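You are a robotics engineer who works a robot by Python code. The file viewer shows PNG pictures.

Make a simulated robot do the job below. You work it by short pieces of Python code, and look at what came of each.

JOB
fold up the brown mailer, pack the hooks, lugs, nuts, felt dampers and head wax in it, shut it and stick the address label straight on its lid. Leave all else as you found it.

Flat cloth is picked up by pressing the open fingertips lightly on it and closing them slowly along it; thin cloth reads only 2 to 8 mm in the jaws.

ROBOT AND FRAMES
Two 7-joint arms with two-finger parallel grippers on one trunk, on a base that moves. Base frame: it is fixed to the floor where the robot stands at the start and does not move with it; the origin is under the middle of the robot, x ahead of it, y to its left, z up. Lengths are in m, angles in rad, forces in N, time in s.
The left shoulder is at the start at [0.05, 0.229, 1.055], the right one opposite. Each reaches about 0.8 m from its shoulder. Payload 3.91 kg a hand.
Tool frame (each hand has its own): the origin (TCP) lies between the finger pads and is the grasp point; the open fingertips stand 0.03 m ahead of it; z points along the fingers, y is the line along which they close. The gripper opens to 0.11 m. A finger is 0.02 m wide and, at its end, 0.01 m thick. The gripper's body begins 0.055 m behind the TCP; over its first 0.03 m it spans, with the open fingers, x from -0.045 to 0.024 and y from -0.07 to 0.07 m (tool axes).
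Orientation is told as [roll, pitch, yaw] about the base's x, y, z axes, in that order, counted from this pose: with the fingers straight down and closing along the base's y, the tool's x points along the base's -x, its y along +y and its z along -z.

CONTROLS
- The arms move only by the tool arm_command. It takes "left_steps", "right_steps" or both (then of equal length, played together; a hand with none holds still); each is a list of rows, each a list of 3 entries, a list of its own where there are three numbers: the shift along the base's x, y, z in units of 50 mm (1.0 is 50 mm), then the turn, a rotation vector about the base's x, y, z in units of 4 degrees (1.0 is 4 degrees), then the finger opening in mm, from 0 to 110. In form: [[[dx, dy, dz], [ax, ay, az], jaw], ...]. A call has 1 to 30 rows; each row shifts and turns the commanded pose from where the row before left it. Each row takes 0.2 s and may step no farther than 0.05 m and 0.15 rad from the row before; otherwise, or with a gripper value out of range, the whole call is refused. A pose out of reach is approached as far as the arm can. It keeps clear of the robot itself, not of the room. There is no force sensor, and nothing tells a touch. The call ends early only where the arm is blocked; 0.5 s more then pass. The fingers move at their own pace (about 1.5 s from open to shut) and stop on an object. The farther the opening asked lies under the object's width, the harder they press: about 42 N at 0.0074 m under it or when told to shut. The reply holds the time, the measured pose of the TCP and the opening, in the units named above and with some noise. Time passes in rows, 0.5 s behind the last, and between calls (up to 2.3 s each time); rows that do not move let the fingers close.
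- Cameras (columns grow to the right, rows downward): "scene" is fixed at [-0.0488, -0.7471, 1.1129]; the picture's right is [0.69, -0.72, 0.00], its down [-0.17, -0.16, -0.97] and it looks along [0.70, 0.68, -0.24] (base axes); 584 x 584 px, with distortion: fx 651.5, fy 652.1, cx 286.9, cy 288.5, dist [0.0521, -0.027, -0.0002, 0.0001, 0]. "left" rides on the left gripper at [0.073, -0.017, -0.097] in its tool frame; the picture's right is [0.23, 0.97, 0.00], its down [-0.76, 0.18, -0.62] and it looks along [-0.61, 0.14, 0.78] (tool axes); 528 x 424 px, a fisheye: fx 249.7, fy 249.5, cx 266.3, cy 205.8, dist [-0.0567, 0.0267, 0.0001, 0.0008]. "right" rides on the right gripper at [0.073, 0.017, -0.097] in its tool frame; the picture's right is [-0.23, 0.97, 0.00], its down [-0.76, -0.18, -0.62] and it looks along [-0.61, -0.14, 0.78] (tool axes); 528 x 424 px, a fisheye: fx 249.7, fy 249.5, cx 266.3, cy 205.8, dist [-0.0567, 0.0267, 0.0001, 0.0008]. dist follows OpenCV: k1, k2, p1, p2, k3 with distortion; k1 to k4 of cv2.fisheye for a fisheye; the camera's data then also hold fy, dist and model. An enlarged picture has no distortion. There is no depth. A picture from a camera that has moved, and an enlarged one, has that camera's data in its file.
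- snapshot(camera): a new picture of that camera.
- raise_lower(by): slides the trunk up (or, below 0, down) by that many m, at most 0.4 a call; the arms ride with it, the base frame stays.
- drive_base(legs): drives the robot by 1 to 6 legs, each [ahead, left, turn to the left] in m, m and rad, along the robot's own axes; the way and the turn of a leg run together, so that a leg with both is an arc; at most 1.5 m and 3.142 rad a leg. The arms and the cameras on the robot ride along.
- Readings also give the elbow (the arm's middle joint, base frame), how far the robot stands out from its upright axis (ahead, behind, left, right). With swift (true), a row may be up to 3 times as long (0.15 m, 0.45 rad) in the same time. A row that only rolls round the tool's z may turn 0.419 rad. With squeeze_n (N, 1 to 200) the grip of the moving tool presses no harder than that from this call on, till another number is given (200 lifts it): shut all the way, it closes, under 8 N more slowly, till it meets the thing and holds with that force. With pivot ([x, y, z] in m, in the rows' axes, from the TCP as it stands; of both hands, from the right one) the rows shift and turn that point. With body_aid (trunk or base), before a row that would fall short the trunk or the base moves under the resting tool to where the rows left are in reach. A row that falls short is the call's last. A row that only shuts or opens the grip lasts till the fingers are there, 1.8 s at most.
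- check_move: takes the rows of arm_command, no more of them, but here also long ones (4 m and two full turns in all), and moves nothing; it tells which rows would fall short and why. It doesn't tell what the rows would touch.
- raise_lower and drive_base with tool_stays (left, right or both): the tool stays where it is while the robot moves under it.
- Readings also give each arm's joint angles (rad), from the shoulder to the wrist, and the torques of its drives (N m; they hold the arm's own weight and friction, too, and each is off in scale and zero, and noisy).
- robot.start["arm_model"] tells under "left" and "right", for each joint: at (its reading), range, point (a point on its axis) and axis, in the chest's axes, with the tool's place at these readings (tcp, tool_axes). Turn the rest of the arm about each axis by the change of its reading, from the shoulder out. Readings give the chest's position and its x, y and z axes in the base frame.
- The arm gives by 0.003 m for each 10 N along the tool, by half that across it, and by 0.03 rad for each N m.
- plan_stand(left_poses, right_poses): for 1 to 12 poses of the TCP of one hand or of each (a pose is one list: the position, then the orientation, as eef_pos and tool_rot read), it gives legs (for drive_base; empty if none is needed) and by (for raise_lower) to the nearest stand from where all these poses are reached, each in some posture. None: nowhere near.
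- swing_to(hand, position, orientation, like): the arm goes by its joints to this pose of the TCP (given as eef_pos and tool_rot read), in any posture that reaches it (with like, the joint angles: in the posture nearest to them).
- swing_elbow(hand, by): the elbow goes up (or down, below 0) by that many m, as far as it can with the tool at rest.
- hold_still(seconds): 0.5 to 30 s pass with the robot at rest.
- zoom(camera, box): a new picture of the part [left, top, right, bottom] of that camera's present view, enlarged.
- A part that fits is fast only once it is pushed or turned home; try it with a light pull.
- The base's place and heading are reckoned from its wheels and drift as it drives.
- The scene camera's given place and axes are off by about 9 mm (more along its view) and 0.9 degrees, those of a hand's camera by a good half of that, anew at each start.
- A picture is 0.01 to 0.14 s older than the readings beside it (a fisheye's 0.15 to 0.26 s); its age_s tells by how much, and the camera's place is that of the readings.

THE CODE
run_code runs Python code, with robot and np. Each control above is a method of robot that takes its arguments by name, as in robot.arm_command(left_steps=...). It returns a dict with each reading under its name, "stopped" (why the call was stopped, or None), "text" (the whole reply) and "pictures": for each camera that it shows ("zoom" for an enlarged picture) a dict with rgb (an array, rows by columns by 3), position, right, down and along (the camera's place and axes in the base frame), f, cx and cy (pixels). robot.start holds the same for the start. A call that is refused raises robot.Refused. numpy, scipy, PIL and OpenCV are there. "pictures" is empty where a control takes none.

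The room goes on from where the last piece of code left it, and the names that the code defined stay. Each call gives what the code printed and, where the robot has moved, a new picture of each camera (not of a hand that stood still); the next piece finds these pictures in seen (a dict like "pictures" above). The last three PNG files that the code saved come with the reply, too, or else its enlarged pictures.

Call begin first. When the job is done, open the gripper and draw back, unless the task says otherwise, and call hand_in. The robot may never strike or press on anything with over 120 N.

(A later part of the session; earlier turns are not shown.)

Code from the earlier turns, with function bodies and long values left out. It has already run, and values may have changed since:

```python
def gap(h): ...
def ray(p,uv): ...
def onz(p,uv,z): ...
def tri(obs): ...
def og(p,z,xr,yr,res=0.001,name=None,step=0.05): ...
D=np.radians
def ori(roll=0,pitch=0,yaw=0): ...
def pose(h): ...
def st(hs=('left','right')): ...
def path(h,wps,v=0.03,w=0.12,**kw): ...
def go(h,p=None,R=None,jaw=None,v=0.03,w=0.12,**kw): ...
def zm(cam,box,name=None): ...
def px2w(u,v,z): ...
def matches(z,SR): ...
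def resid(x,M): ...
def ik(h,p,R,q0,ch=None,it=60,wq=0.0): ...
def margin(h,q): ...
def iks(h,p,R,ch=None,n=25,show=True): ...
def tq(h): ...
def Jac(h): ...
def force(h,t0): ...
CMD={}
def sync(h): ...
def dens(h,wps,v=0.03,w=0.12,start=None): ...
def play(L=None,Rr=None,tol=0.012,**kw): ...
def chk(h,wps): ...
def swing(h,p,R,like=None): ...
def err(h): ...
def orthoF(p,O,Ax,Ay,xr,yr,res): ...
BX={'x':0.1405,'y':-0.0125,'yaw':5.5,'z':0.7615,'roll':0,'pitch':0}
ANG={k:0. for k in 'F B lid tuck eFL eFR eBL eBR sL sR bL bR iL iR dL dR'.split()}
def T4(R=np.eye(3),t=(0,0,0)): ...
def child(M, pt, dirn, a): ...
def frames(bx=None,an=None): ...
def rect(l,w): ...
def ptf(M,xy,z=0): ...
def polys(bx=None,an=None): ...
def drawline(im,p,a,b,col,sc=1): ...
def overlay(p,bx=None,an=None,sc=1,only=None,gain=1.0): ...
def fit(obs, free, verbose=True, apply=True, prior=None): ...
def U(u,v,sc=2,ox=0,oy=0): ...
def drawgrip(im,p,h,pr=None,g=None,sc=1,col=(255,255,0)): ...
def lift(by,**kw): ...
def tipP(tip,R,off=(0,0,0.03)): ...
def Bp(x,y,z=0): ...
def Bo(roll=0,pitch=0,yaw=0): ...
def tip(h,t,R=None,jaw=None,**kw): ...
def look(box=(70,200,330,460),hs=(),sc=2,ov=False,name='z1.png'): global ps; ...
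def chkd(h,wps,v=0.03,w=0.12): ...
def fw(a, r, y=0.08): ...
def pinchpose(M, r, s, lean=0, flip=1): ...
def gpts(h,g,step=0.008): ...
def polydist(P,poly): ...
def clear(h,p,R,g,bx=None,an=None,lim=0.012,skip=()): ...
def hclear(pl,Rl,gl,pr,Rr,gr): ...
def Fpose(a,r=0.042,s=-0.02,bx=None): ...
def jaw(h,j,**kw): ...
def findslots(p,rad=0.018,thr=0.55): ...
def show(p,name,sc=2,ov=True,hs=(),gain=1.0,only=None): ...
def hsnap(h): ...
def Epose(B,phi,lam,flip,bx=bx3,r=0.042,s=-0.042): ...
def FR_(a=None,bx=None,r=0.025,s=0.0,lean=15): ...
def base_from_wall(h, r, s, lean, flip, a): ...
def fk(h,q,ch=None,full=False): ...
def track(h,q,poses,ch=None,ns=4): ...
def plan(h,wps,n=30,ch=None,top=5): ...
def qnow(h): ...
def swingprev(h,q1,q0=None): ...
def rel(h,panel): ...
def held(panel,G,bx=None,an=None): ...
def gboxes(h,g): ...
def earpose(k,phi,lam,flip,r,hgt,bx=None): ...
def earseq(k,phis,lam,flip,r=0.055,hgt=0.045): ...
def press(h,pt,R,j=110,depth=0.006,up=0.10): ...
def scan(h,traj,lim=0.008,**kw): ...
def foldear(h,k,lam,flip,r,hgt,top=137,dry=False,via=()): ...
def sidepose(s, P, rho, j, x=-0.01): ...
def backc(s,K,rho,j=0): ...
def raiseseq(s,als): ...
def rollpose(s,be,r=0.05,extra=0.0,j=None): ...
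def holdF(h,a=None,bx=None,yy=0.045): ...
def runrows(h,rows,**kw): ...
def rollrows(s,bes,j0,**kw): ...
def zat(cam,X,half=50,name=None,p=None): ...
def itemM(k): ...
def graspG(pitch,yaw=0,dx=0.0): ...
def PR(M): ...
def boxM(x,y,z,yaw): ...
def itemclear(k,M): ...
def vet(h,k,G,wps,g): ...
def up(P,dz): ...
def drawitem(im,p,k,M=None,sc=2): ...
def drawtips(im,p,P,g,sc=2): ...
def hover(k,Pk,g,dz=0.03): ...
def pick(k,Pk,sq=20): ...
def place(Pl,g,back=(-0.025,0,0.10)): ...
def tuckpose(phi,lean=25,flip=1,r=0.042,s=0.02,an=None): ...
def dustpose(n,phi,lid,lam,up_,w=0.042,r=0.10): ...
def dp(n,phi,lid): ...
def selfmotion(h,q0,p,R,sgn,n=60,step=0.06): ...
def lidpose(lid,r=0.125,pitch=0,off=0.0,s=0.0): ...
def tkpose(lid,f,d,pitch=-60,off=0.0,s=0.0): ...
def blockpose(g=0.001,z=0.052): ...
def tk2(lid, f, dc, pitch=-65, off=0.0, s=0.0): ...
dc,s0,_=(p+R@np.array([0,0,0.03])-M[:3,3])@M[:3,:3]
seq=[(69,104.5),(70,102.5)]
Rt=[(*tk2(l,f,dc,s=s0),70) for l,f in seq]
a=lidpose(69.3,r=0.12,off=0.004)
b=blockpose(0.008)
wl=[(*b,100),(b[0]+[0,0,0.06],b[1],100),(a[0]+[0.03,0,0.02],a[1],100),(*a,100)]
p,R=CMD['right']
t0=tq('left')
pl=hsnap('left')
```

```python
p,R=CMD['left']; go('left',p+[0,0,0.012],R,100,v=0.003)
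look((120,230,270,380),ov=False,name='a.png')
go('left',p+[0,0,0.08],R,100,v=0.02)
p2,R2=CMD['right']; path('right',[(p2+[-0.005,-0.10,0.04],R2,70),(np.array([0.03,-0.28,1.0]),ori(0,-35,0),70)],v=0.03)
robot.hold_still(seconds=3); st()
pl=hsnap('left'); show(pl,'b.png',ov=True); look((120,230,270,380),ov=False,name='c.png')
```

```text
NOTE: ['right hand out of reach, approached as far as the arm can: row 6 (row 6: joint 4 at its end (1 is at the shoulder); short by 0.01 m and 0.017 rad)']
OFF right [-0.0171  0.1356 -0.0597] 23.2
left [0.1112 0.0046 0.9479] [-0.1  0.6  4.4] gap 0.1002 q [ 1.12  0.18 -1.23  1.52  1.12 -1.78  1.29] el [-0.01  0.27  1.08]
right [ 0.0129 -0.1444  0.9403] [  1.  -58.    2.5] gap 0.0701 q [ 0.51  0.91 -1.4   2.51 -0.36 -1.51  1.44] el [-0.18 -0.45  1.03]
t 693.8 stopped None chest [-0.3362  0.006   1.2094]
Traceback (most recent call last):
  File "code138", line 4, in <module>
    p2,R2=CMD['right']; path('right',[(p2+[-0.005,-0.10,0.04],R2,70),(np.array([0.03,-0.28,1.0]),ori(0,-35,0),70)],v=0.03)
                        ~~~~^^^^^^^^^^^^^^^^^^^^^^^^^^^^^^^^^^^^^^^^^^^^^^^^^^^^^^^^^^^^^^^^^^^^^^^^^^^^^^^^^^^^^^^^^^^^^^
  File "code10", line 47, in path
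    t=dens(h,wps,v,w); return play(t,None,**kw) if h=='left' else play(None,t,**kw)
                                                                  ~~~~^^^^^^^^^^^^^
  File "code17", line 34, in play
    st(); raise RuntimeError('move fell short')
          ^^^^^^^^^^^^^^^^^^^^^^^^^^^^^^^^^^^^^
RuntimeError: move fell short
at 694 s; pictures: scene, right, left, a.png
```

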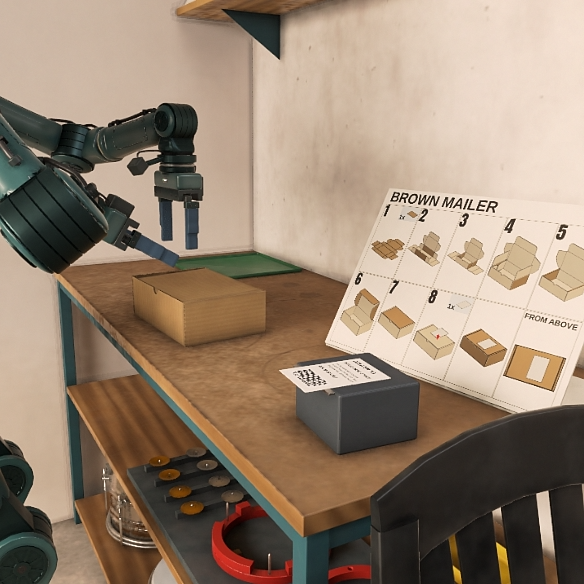

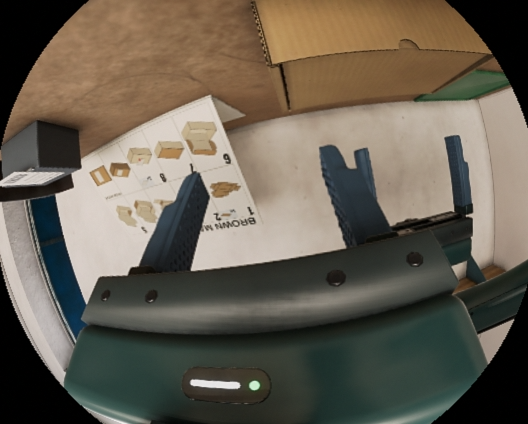

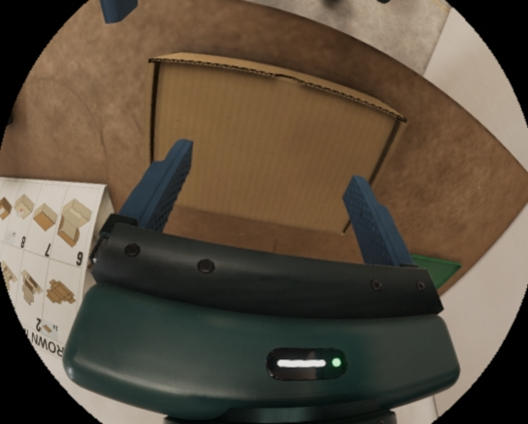

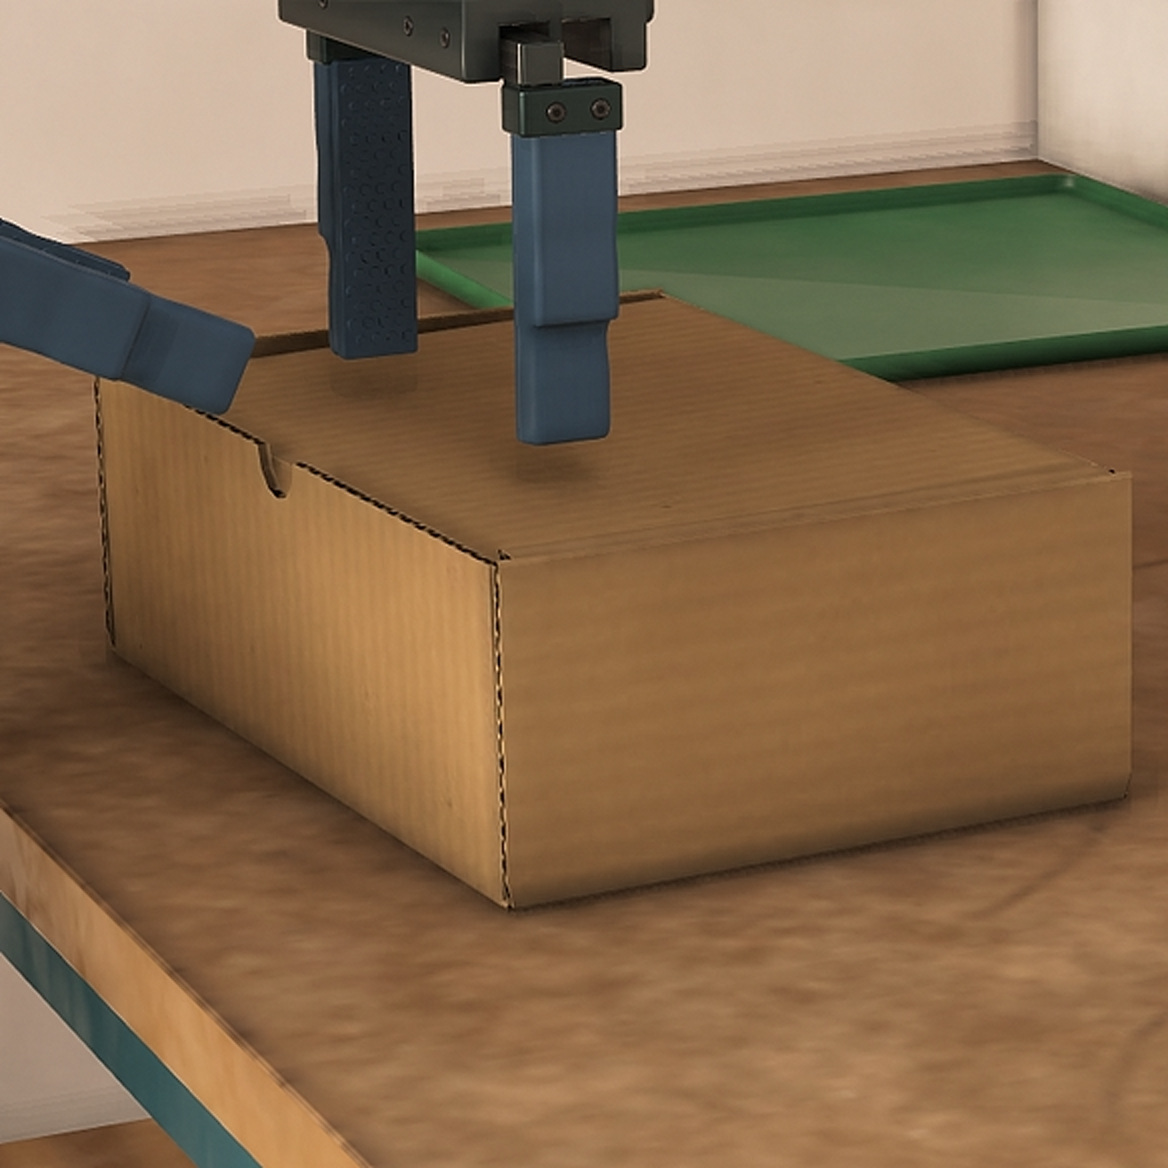

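```python
ANG['lid']=91.8
p1=zm('scene',(270,330,430,490)); show(p1,'a.png',ov=False)
p2=zm('scene',(400,280,584,410)); show(p2,'b.png',ov=False)
p3=zm('scene',(275,345,375,415)); show(p3,'c.png',ov=False)
```

```text
at 694 s; pictures: a.png, b.png, c.png
```

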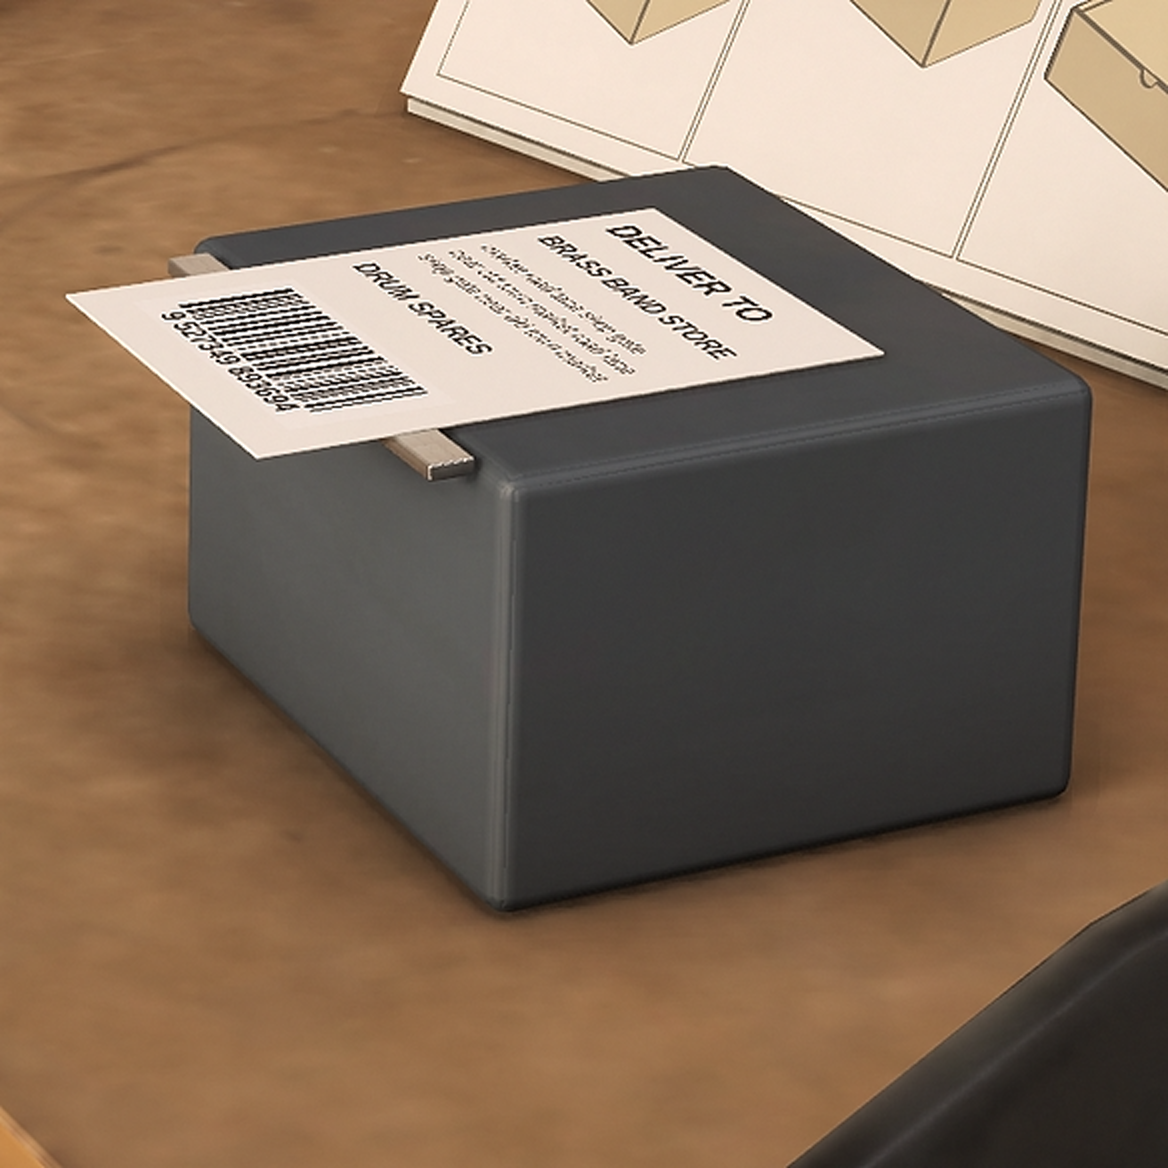

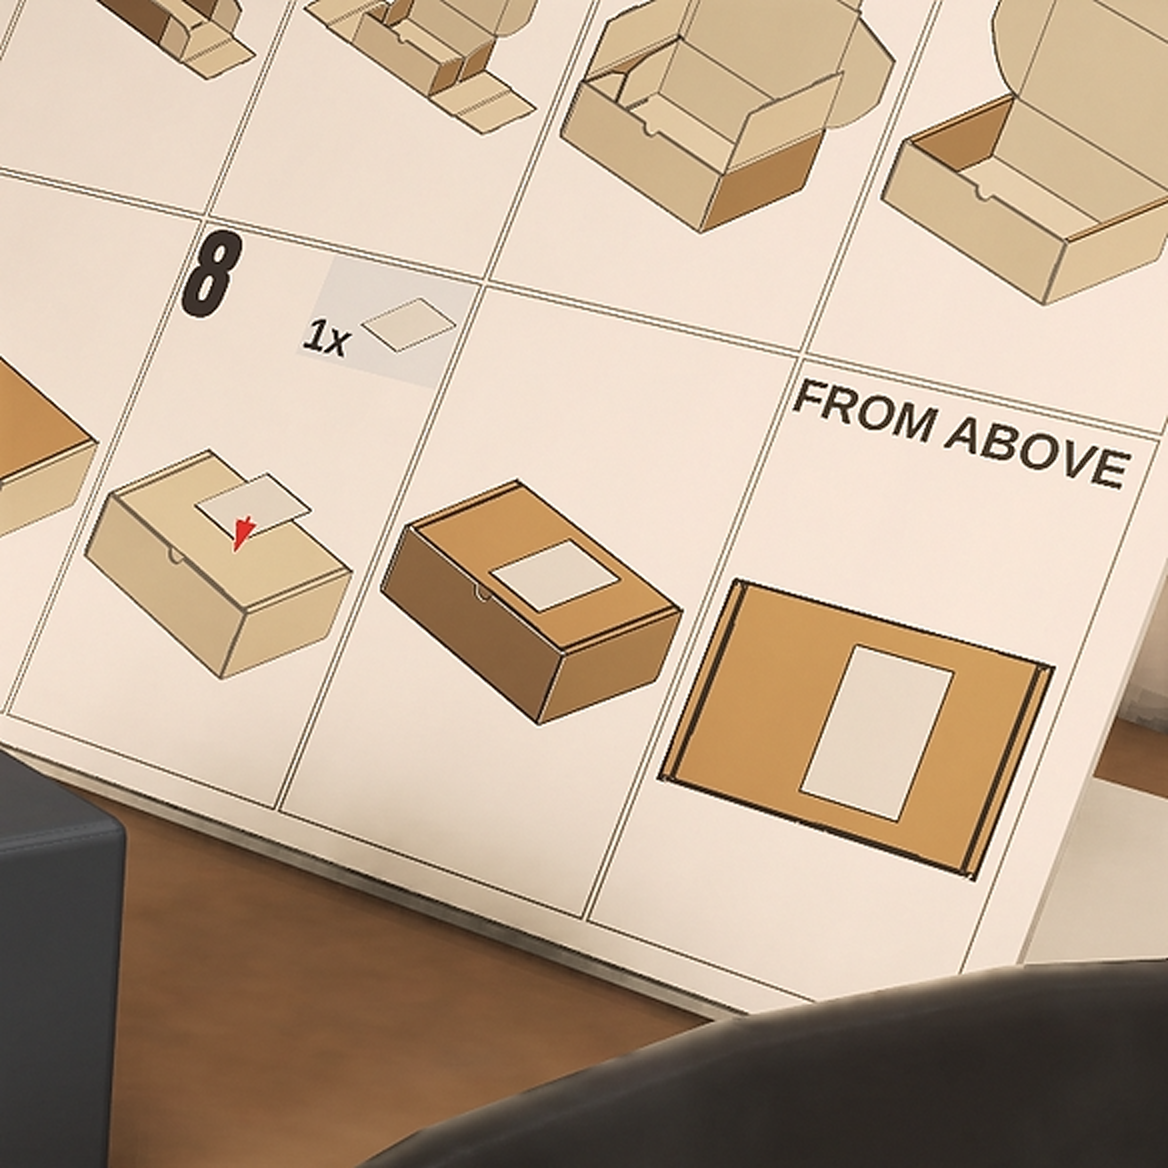

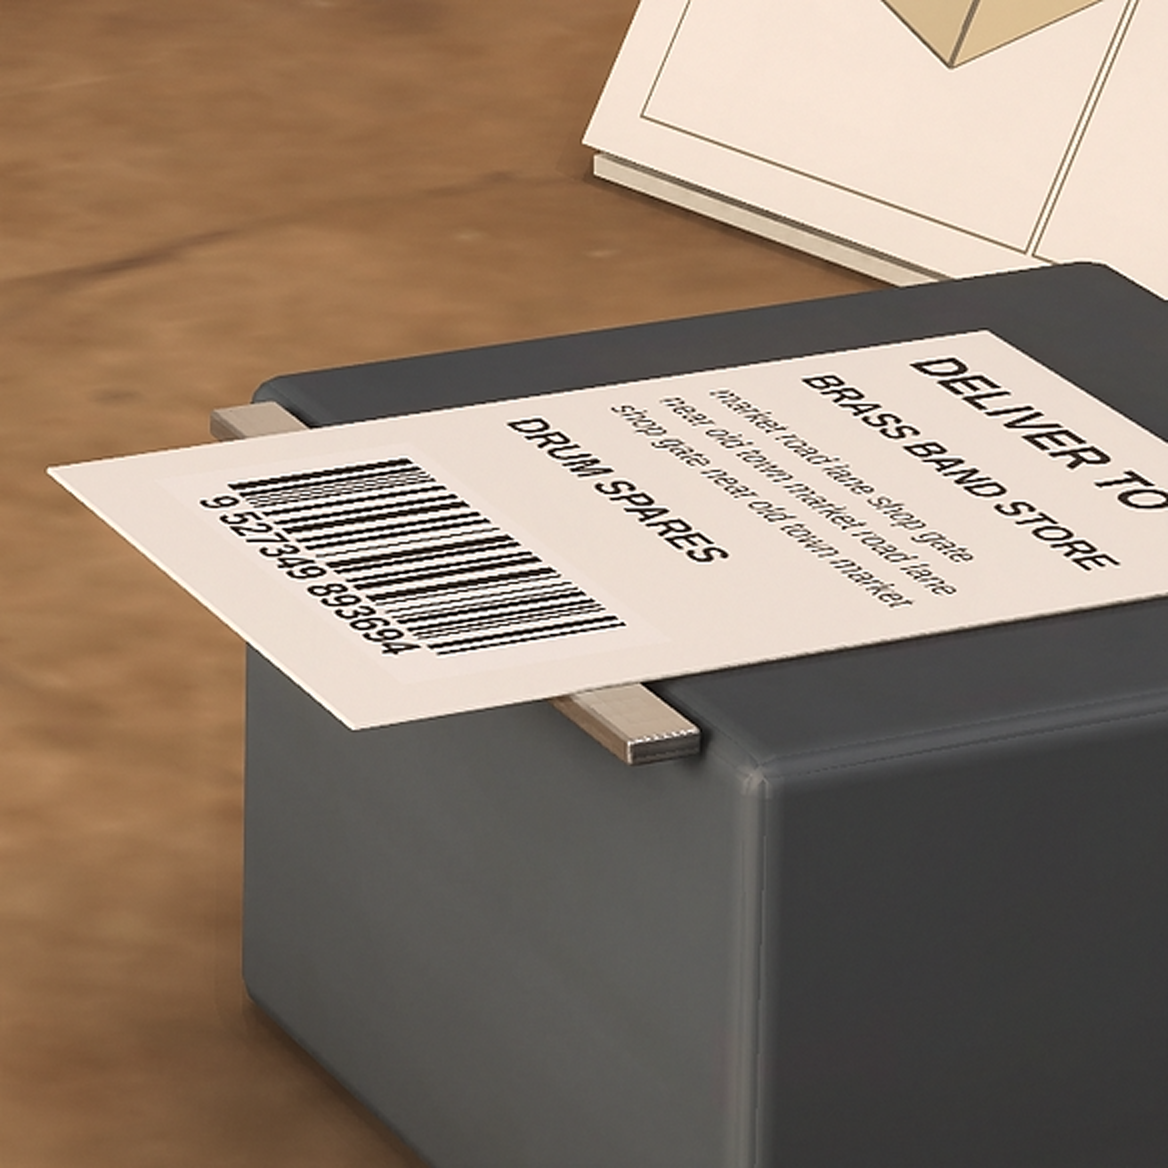

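```python
import cv2
p4=zm('scene',(498,335,572,395)); show(p4,'b.png',ov=False)
src=np.float32([(734,578),(1055,668),(976,881),(657,778)]); dst=np.float32([(0.081,0.125),(0.081,-0.125),(-0.081,-0.125),(-0.081,0.125)])
H=cv2.getPerspectiveTransform(src,dst); L=cv2.perspectiveTransform(np.float32([[(856,645),(954,672),(898,821),(800,790)]]),H)[0]; print(np.round(L,4),L.mean(0))
b1=onz(p1,U(503,912),0.760); b2=onz(p1,U(1068,797),0.760); b3=onz(p1,U(188,627),0.760); print(np.round([b1,b2,b3],4))
for b,uv in ((b1,(514,483)),(b2,(1092,380)),(b3,(193,243))):
    b=np.ravel(b); d=ray(p1,U(*uv))[0]; o_=p1['position']; t=((b-o_)[:2]@d[:2])/(d[:2]@d[:2]); print(np.round(o_+t*d,4))
LC=[U(64,294),U(656,208),U(885,353),U(257,459)]
for z in (0.83,0.835,0.84):
    P=np.array([np.ravel(onz(p1,c,z)) for c in LC]); print(z,np.round(P[:,:2],4).tolist(),np.round(np.linalg.norm(P-np.roll(P,-1,0),axis=1),4))
```

```text
[[ 0.0575  0.0176]
 [ 0.0582 -0.0578]
 [-0.0571 -0.0577]
 [-0.0571  0.0184]] [ 0.00034498 -0.01987962]
[[[ 0.0969 -0.5698  0.76  ]]

 [[ 0.202  -0.5807  0.76  ]]

 [[ 0.1051 -0.4538  0.76  ]]]
[ 0.0968 -0.5697  0.8328]
[ 0.202  -0.5807  0.8341]
[ 0.1053 -0.4539  0.8331]
0.83 [[0.0772, -0.4583], [0.1933, -0.4697], [0.186, -0.5469], [0.0698, -0.5371]] [0.1167 0.0775 0.1166 0.0791]
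0.835 [[0.071, -0.4699], [0.1851, -0.4812], [0.178, -0.5571], [0.0637, -0.5474]] [0.1147 0.0762 0.1147 0.0778]
0.84 [[0.0647, -0.4816], [0.1769, -0.4927], [0.1699, -0.5672], [0.0576, -0.5577]] [0.1127 0.0749 0.1127 0.0764]
at 694 s; pictures: b.png
```

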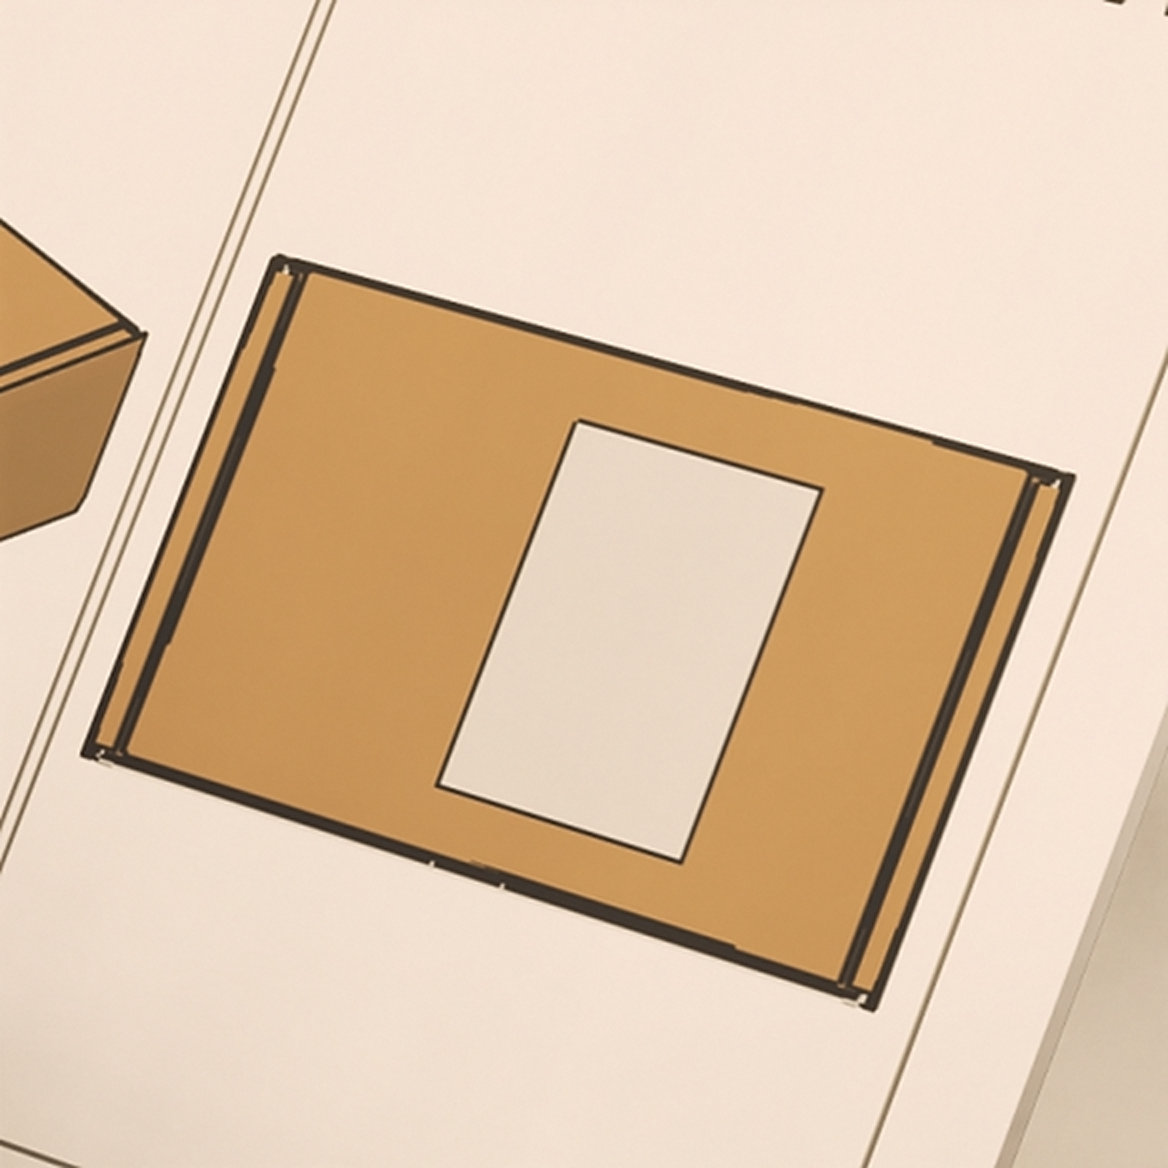

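```python
print(np.round(p1['position'],3))
sync('right')
wps=[(np.array([0.07,-0.17,0.96]),ori(0,-40,0),30),(np.array([0.12,-0.30,0.98]),ori(0,-15,0),30),(np.array([0.15,-0.46,0.93]),ori(0,0,0),30)]
t=chkd('right',wps); print(t[:300]); print(scan('right',dens('right',wps),lim=0.03))
if t.startswith('every'):
    path('right',wps,v=0.03); st(); pr=hsnap('right'); show(pr,'a.png',ov=False)
```

```text
[-0.289 -1.144  1.124]
every row is in reach
{}
left [0.1112 0.0042 0.9478] [-0.1  0.6  4.4] gap 0.1002 q [ 1.12  0.18 -1.23  1.52  1.12 -1.78  1.29] el [-0.01  0.27  1.08]
right [ 0.152  -0.4601  0.9294] [-0.1  0.4 -0.1] gap 0.0302 q [ 0.97  1.1  -0.98  1.33  1.31 -1.56  0.16] el [-0.15 -0.49  1.13]
t 697.0 stopped None chest [-0.3361  0.0057  1.2089]
at 698 s; pictures: scene, right, a.png
```

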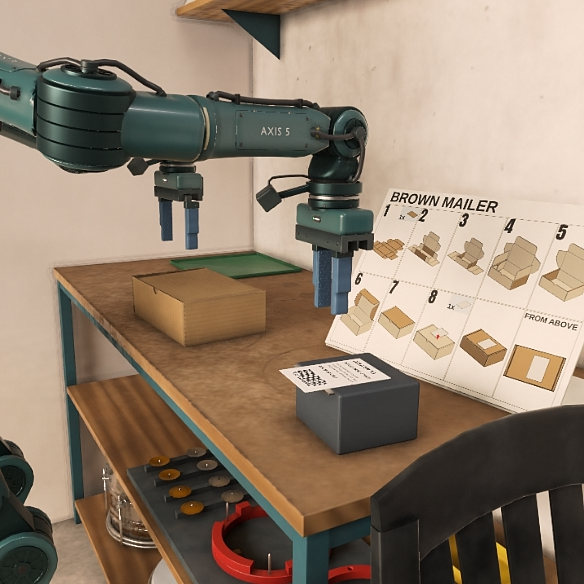

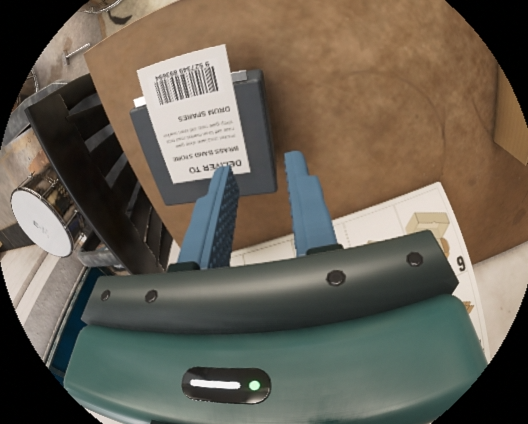

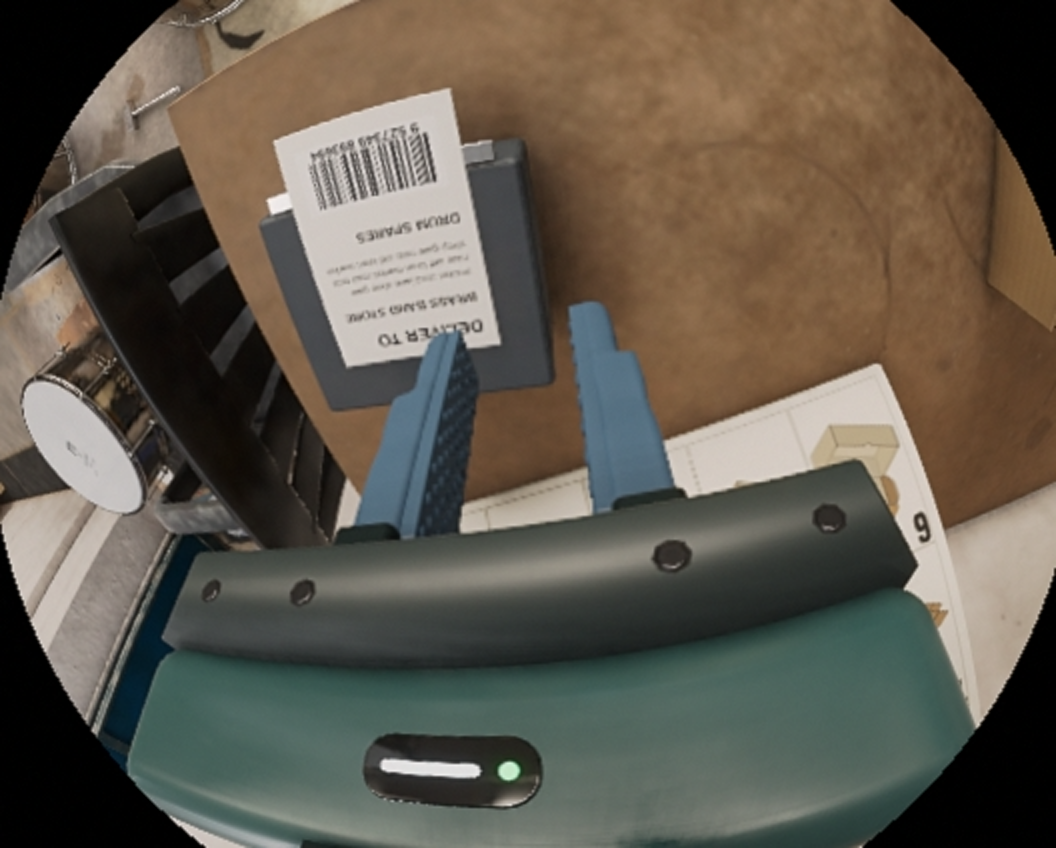

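```python
RC=[U(451,88),U(501,345),U(346,367),U(274,140)]
P=[]
for a_,b_ in zip(LC,RC):
    r=tri([(p1,a_),(pr,b_)]); print(r); P.append(np.ravel(r[0] if isinstance(r,tuple) else r))
P=np.array(P); print(np.round(np.linalg.norm(P-np.roll(P,-1,0),axis=1),4))
print('bar R front',tri([(p1,U(428,464)),(pr,U(266,199))]),'bar L front',tri([(p1,U(168,259)),(pr,U(492,140))]))
og(pr,0.835,(0.04,0.22),(-0.6,-0.43),0.0002,'a.png')
```

```text
(array([ 0.07087034, -0.46982867,  0.83501123]), [array([-0.4, -0.2]), array([-0.1,  0.2])])
(array([ 0.18530923, -0.48048087,  0.83459353]), [array([-0.8,  0.3]), array([-0.1,  0.4])])
(array([ 0.17786625, -0.55699868,  0.83490665]), [array([-0.4,  0.1]), array([-0. ,  0.2])])
(array([ 0.06417177, -0.54601218,  0.83438395]), [array([-1. , -0.1]), array([-0.1,  0.4])])
[0.1149 0.0769 0.1142 0.0765]
bar R front (array([ 0.0869806 , -0.55999169,  0.83427025]), [array([-0.5, -0.1]), array([-0.1,  0.2])]) bar L front (array([ 0.09595358, -0.46070147,  0.83395058]), [array([-1.1, -0.1]), array([-0.1,  0.5])])
at 698 s; pictures: a.png
```

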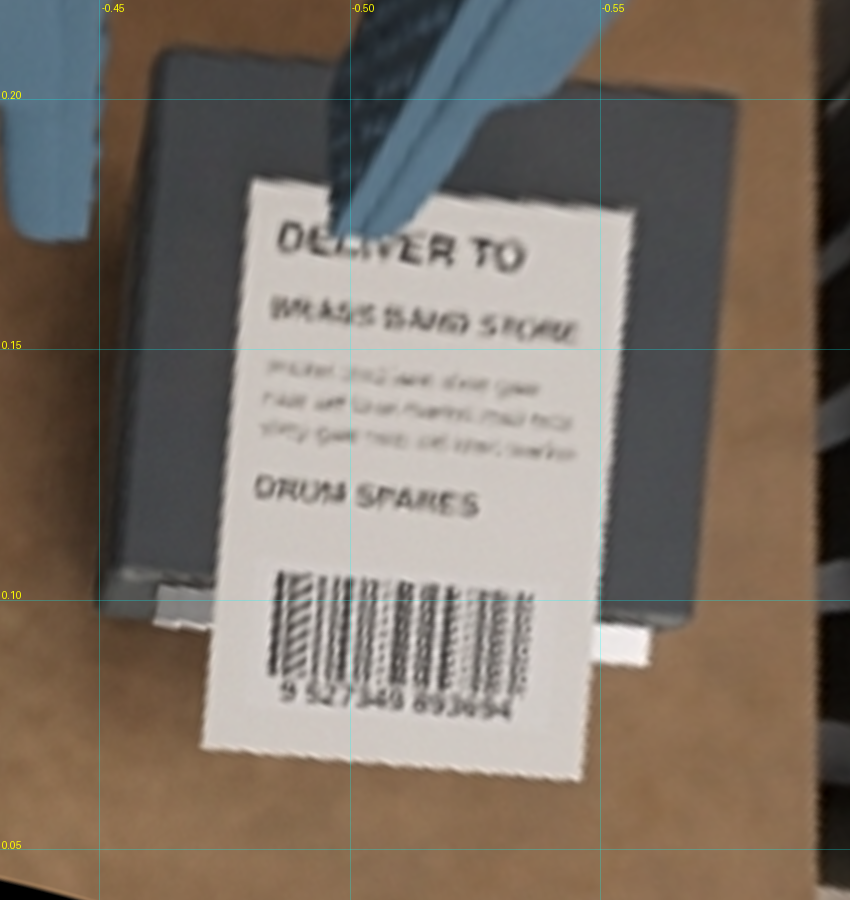

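```python
LN=np.array([0.0675,-0.5079,0.8346]); LYAW=-5.41; LL=0.1146; LW=0.0765
def hor(yaw,tilt,side):
    z=np.array([np.cos(D(yaw))*np.cos(D(tilt)),np.sin(D(yaw))*np.cos(D(tilt)),-np.sin(D(tilt))]); x=side*np.array([-np.sin(D(yaw)),np.cos(D(yaw)),0]); return np.c_[x,np.cross(z,x),z]
GD=0.016
for side in (1,-1):
    R=hor(LYAW,0,side); pg=LN+R[:,2]*(GD-0.03)
    R2=hor(BX['yaw'],8,side); pp=Bp(-0.0573+GD,-0.02,0.092)-R2[:,2]*0.03
    wps=[(pg-R[:,2]*0.04,R),(pg,R),(pg+[-0.03,0,0.06],R),(pp+[0,0,0.05],R2),(pp,R2)]
    print('side',side); plan('right',wps,n=20,top=3)
    print(chkd('right',[(np.array([0.06,-0.50,0.95]),ori(0,-45,0)),(pg-R[:,2]*0.04+[0,0,0.06],R)]+wps)[:400])
```

```text
side 1
0.36 [-0.43  0.21  0.67  1.52  2.37 -0.63 -0.44] -> [-0.18  0.12 -0.77  1.79  1.75  0.72 -0.17] step 0.13 el [-0.39 -0.3   0.93]
0.24 [-0.49  0.3   0.56  1.52  2.62 -0.56 -0.61] -> [-0.19  0.11 -0.76  1.79  1.75  0.72 -0.17] step 0.13 el [-0.41 -0.32  0.94]
0.05 [-0.17  1.31 -1.02  1.52 -1.53 -1.21 -1.8 ] -> [ 0.87  0.32 -2.02  1.79 -0.67 -1.68 -2.74] step 0.2 el [-0.29 -0.52  1.11]
every row is in reach
side -1
0.37 [ 0.53  1.33 -1.89  1.52 -1.35 -1.38  1.37] -> [ 0.4   0.4  -1.47  1.79 -1.01 -1.33  0.1 ] step 0.1 el [-0.24 -0.52  1.13]
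0.26 [-0.68  0.93 -0.07  1.52 -2.06 -0.77  1.46] -> [-0.16  0.14 -0.79  1.79 -1.38 -0.75 -0.16] step 0.22 el [-0.38 -0.47  1.05]
0.07 [-0.47  0.26  0.6   1.52  2.52 -0.59  2.6 ] -> [-0.31 -0.04 -0.6   1.79  1.62  0.52  2.93] step 0.18 el [-0.4  -0.32  0.94]
every row is in reach
at 698 s; pictures: scene
```

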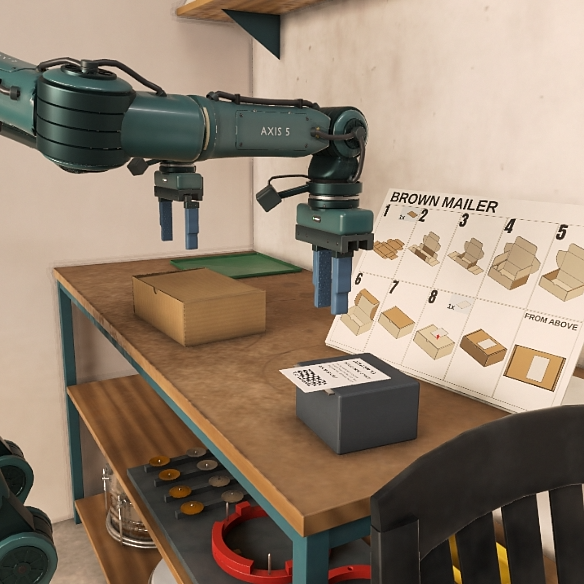

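```python
RG_=hor(LYAW,0,-1); pg=LN+RG_[:,2]*(GD-0.03); ppre=pg-RG_[:,2]*0.041
print(clear('right',pg,RG_,24,lim=0.03))
path('right',[(np.array([0.06,-0.50,0.95]),ori(0,-45,0),24)],v=0.03); print(np.round(qnow('right'),2))
path('right',[(ppre+[0,0,0.07],RG_,24)],v=0.03); print(np.round(qnow('right'),2))
print(chkd('right',[(ppre,RG_),(pg,RG_)])[:200])
path('right',[(ppre+[0,0,0.02],RG_,24)],v=0.015); st(); print(err('right'))
look((130,290,400,520),hs=('right',),name='c.png'); pr=hsnap('right'); show(pr,'a.png',ov=False)
```

```text
{'table': (5, 'body')}
[ 0.67  1.84 -1.29  1.97  0.85 -0.22  0.81]
[ 1.12  1.55 -2.38  1.77 -1.38 -1.29  1.32]
every row is in reach
left [0.1113 0.0044 0.9478] [-0.1  0.6  4.4] gap 0.1002 q [ 1.12  0.18 -1.23  1.52  1.12 -1.78  1.29] el [-0.01  0.27  1.08]
right [ 0.0124 -0.5035  0.8552] [-90.1   0.1  84.6] gap 0.024 q [ 0.9   1.35 -2.3   1.6  -1.29 -1.44  1.37] el [-0.22 -0.52  1.15]
t 704.6 stopped None chest [-0.3365  0.0054  1.21  ]
(array([-0.4, -0.8,  0.6]), array([-0.1, -0.1,  0. ]))
at 705 s; pictures: scene, right, c.png, a.png
```

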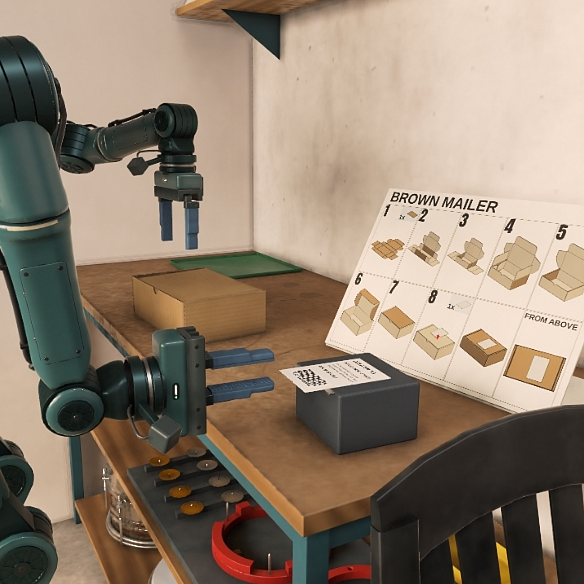

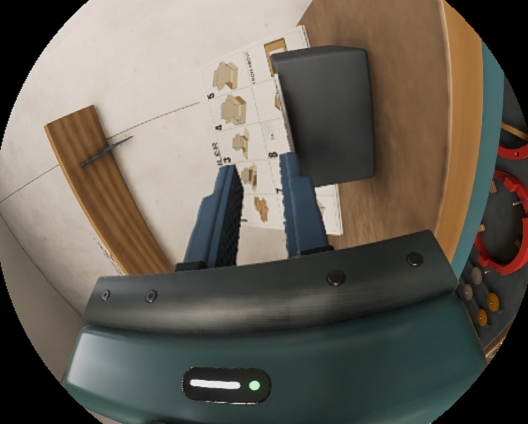

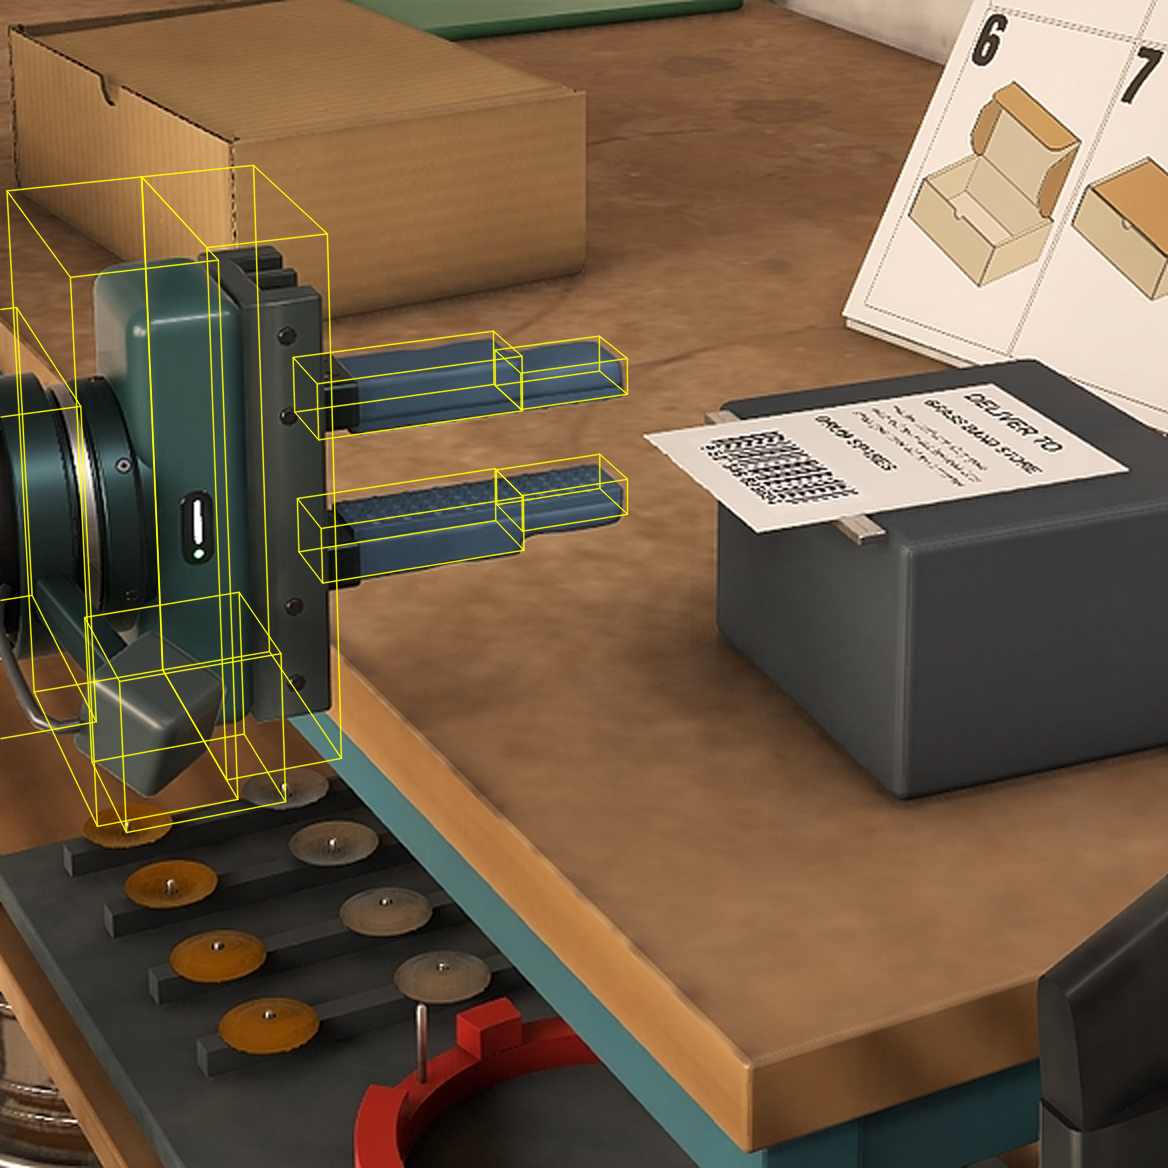

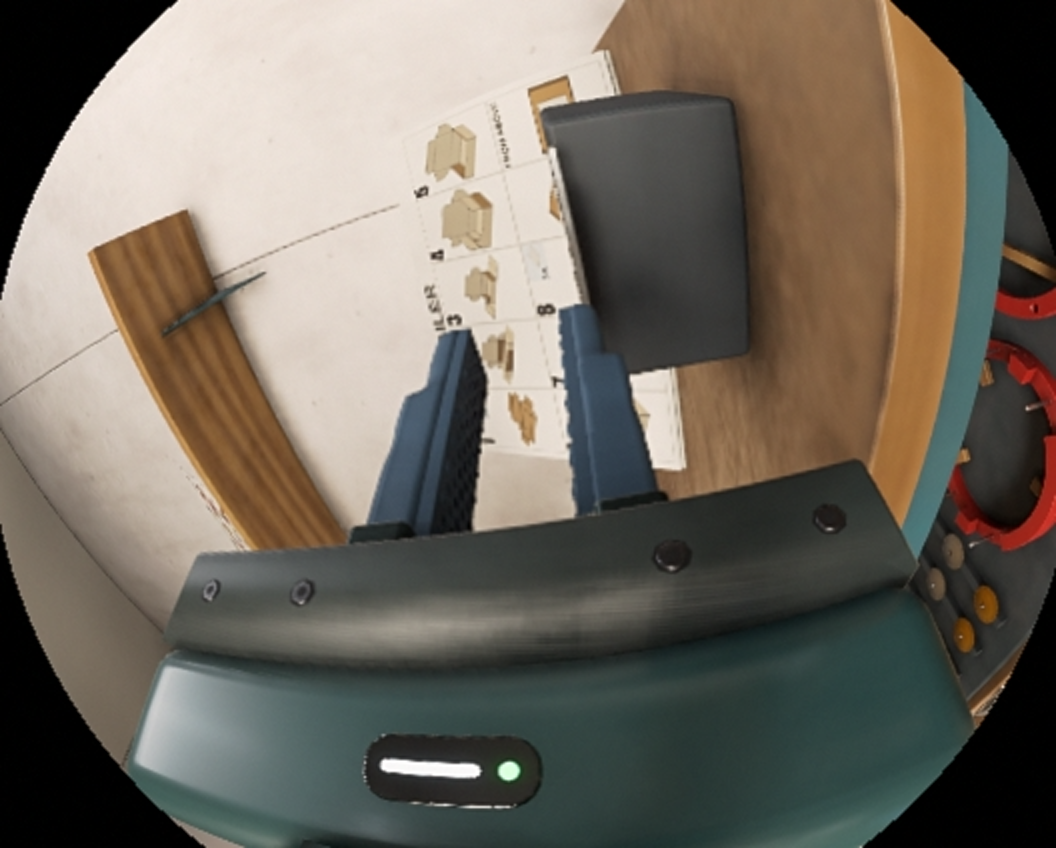

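```python
path('right',[(ppre,RG_,24),(pg,RG_,24)],v=0.008); print(err('right'))
look((240,330,380,440),hs=('right',),name='c.png'); pr=hsnap('right'); show(pr,'a.png',ov=False)
```

```text
(array([ 1.8, -1.2, -0.1]), array([ 0.1, -0.1,  0.2]))
at 708 s; pictures: scene, right, c.png, a.png
```

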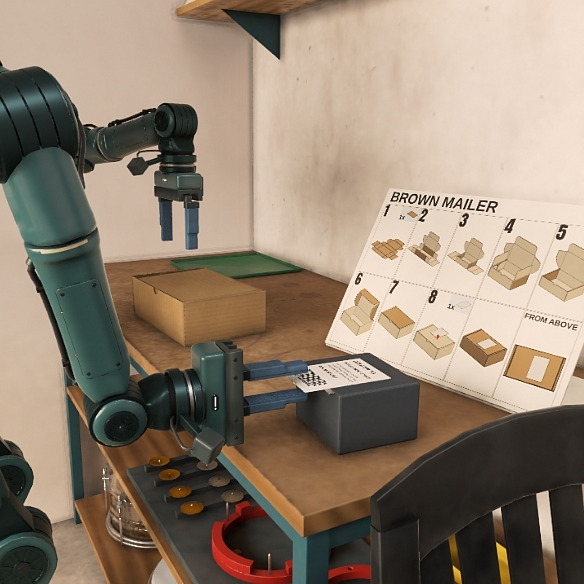

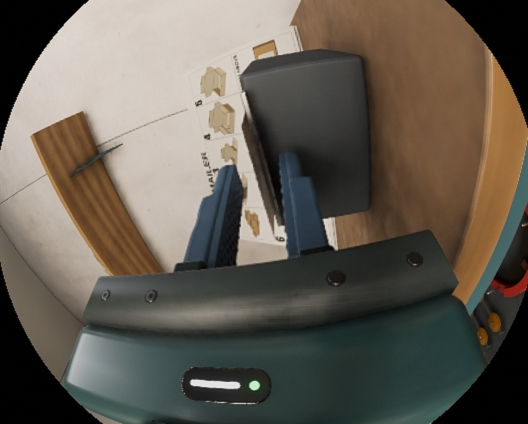

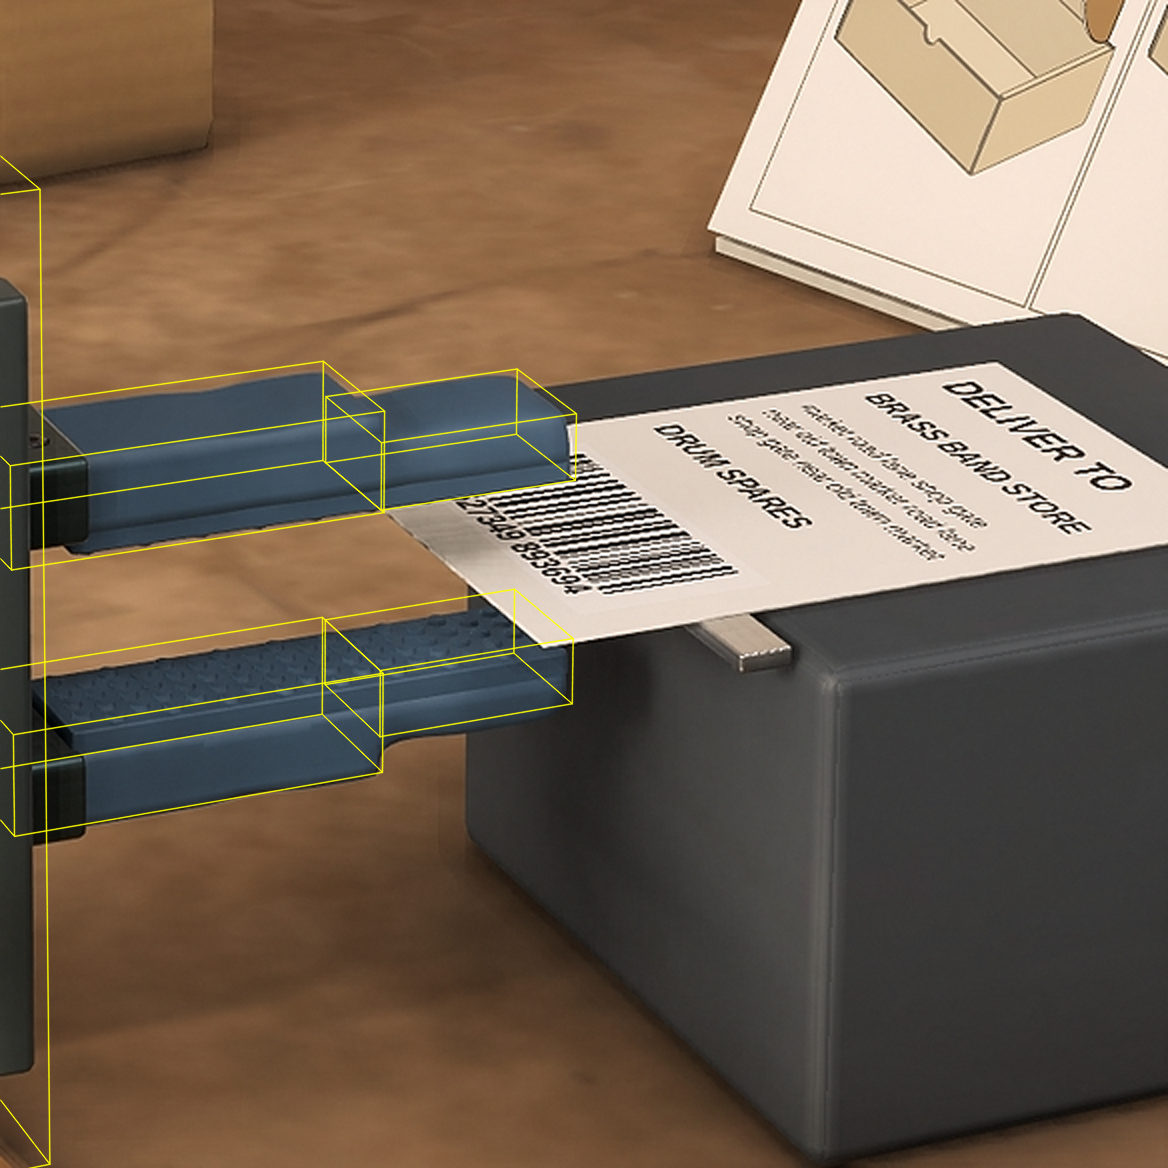

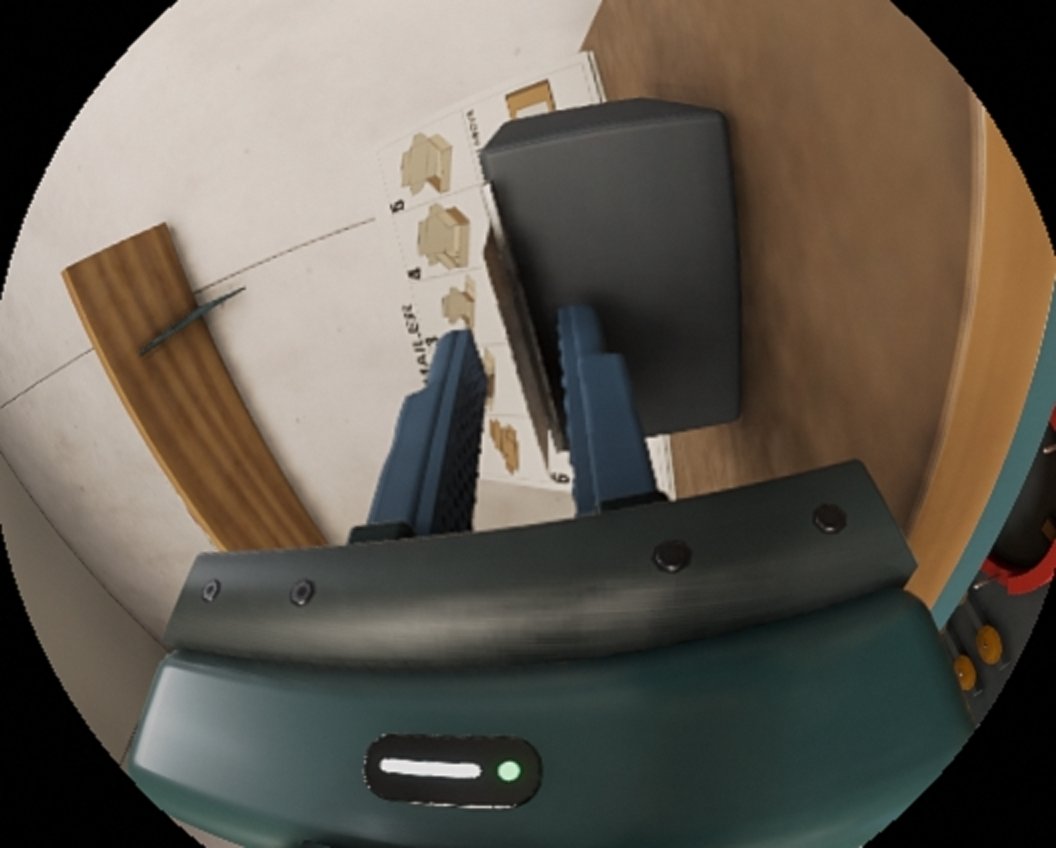

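```python
jaw('right',0); print(gap('right'),err('right')); t0=tq('right'); PG=pose('right')
look((240,330,430,460),name='a.png')
go('right',pg+[0,0,0.006]-RG_[:,2]*0.001,RG_,0,v=0.002); print(gap('right'),err('right'),force('right',t0))
look((240,330,430,460),name='c.png'); pr=hsnap('right'); show(pr,'b.png',ov=False)
```

```text
0.0001 (array([ 1.6, -1.2,  0.4]), array([-0. , -0.1,  0.2]))
0.0001 (array([ 1.2, -1.1, -0.6]), array([0.1, 0. , 0.2])) [-0.492389    0.08861425  2.82885808]
at 710 s; pictures: scene, right, a.png, c.png, b.png
```

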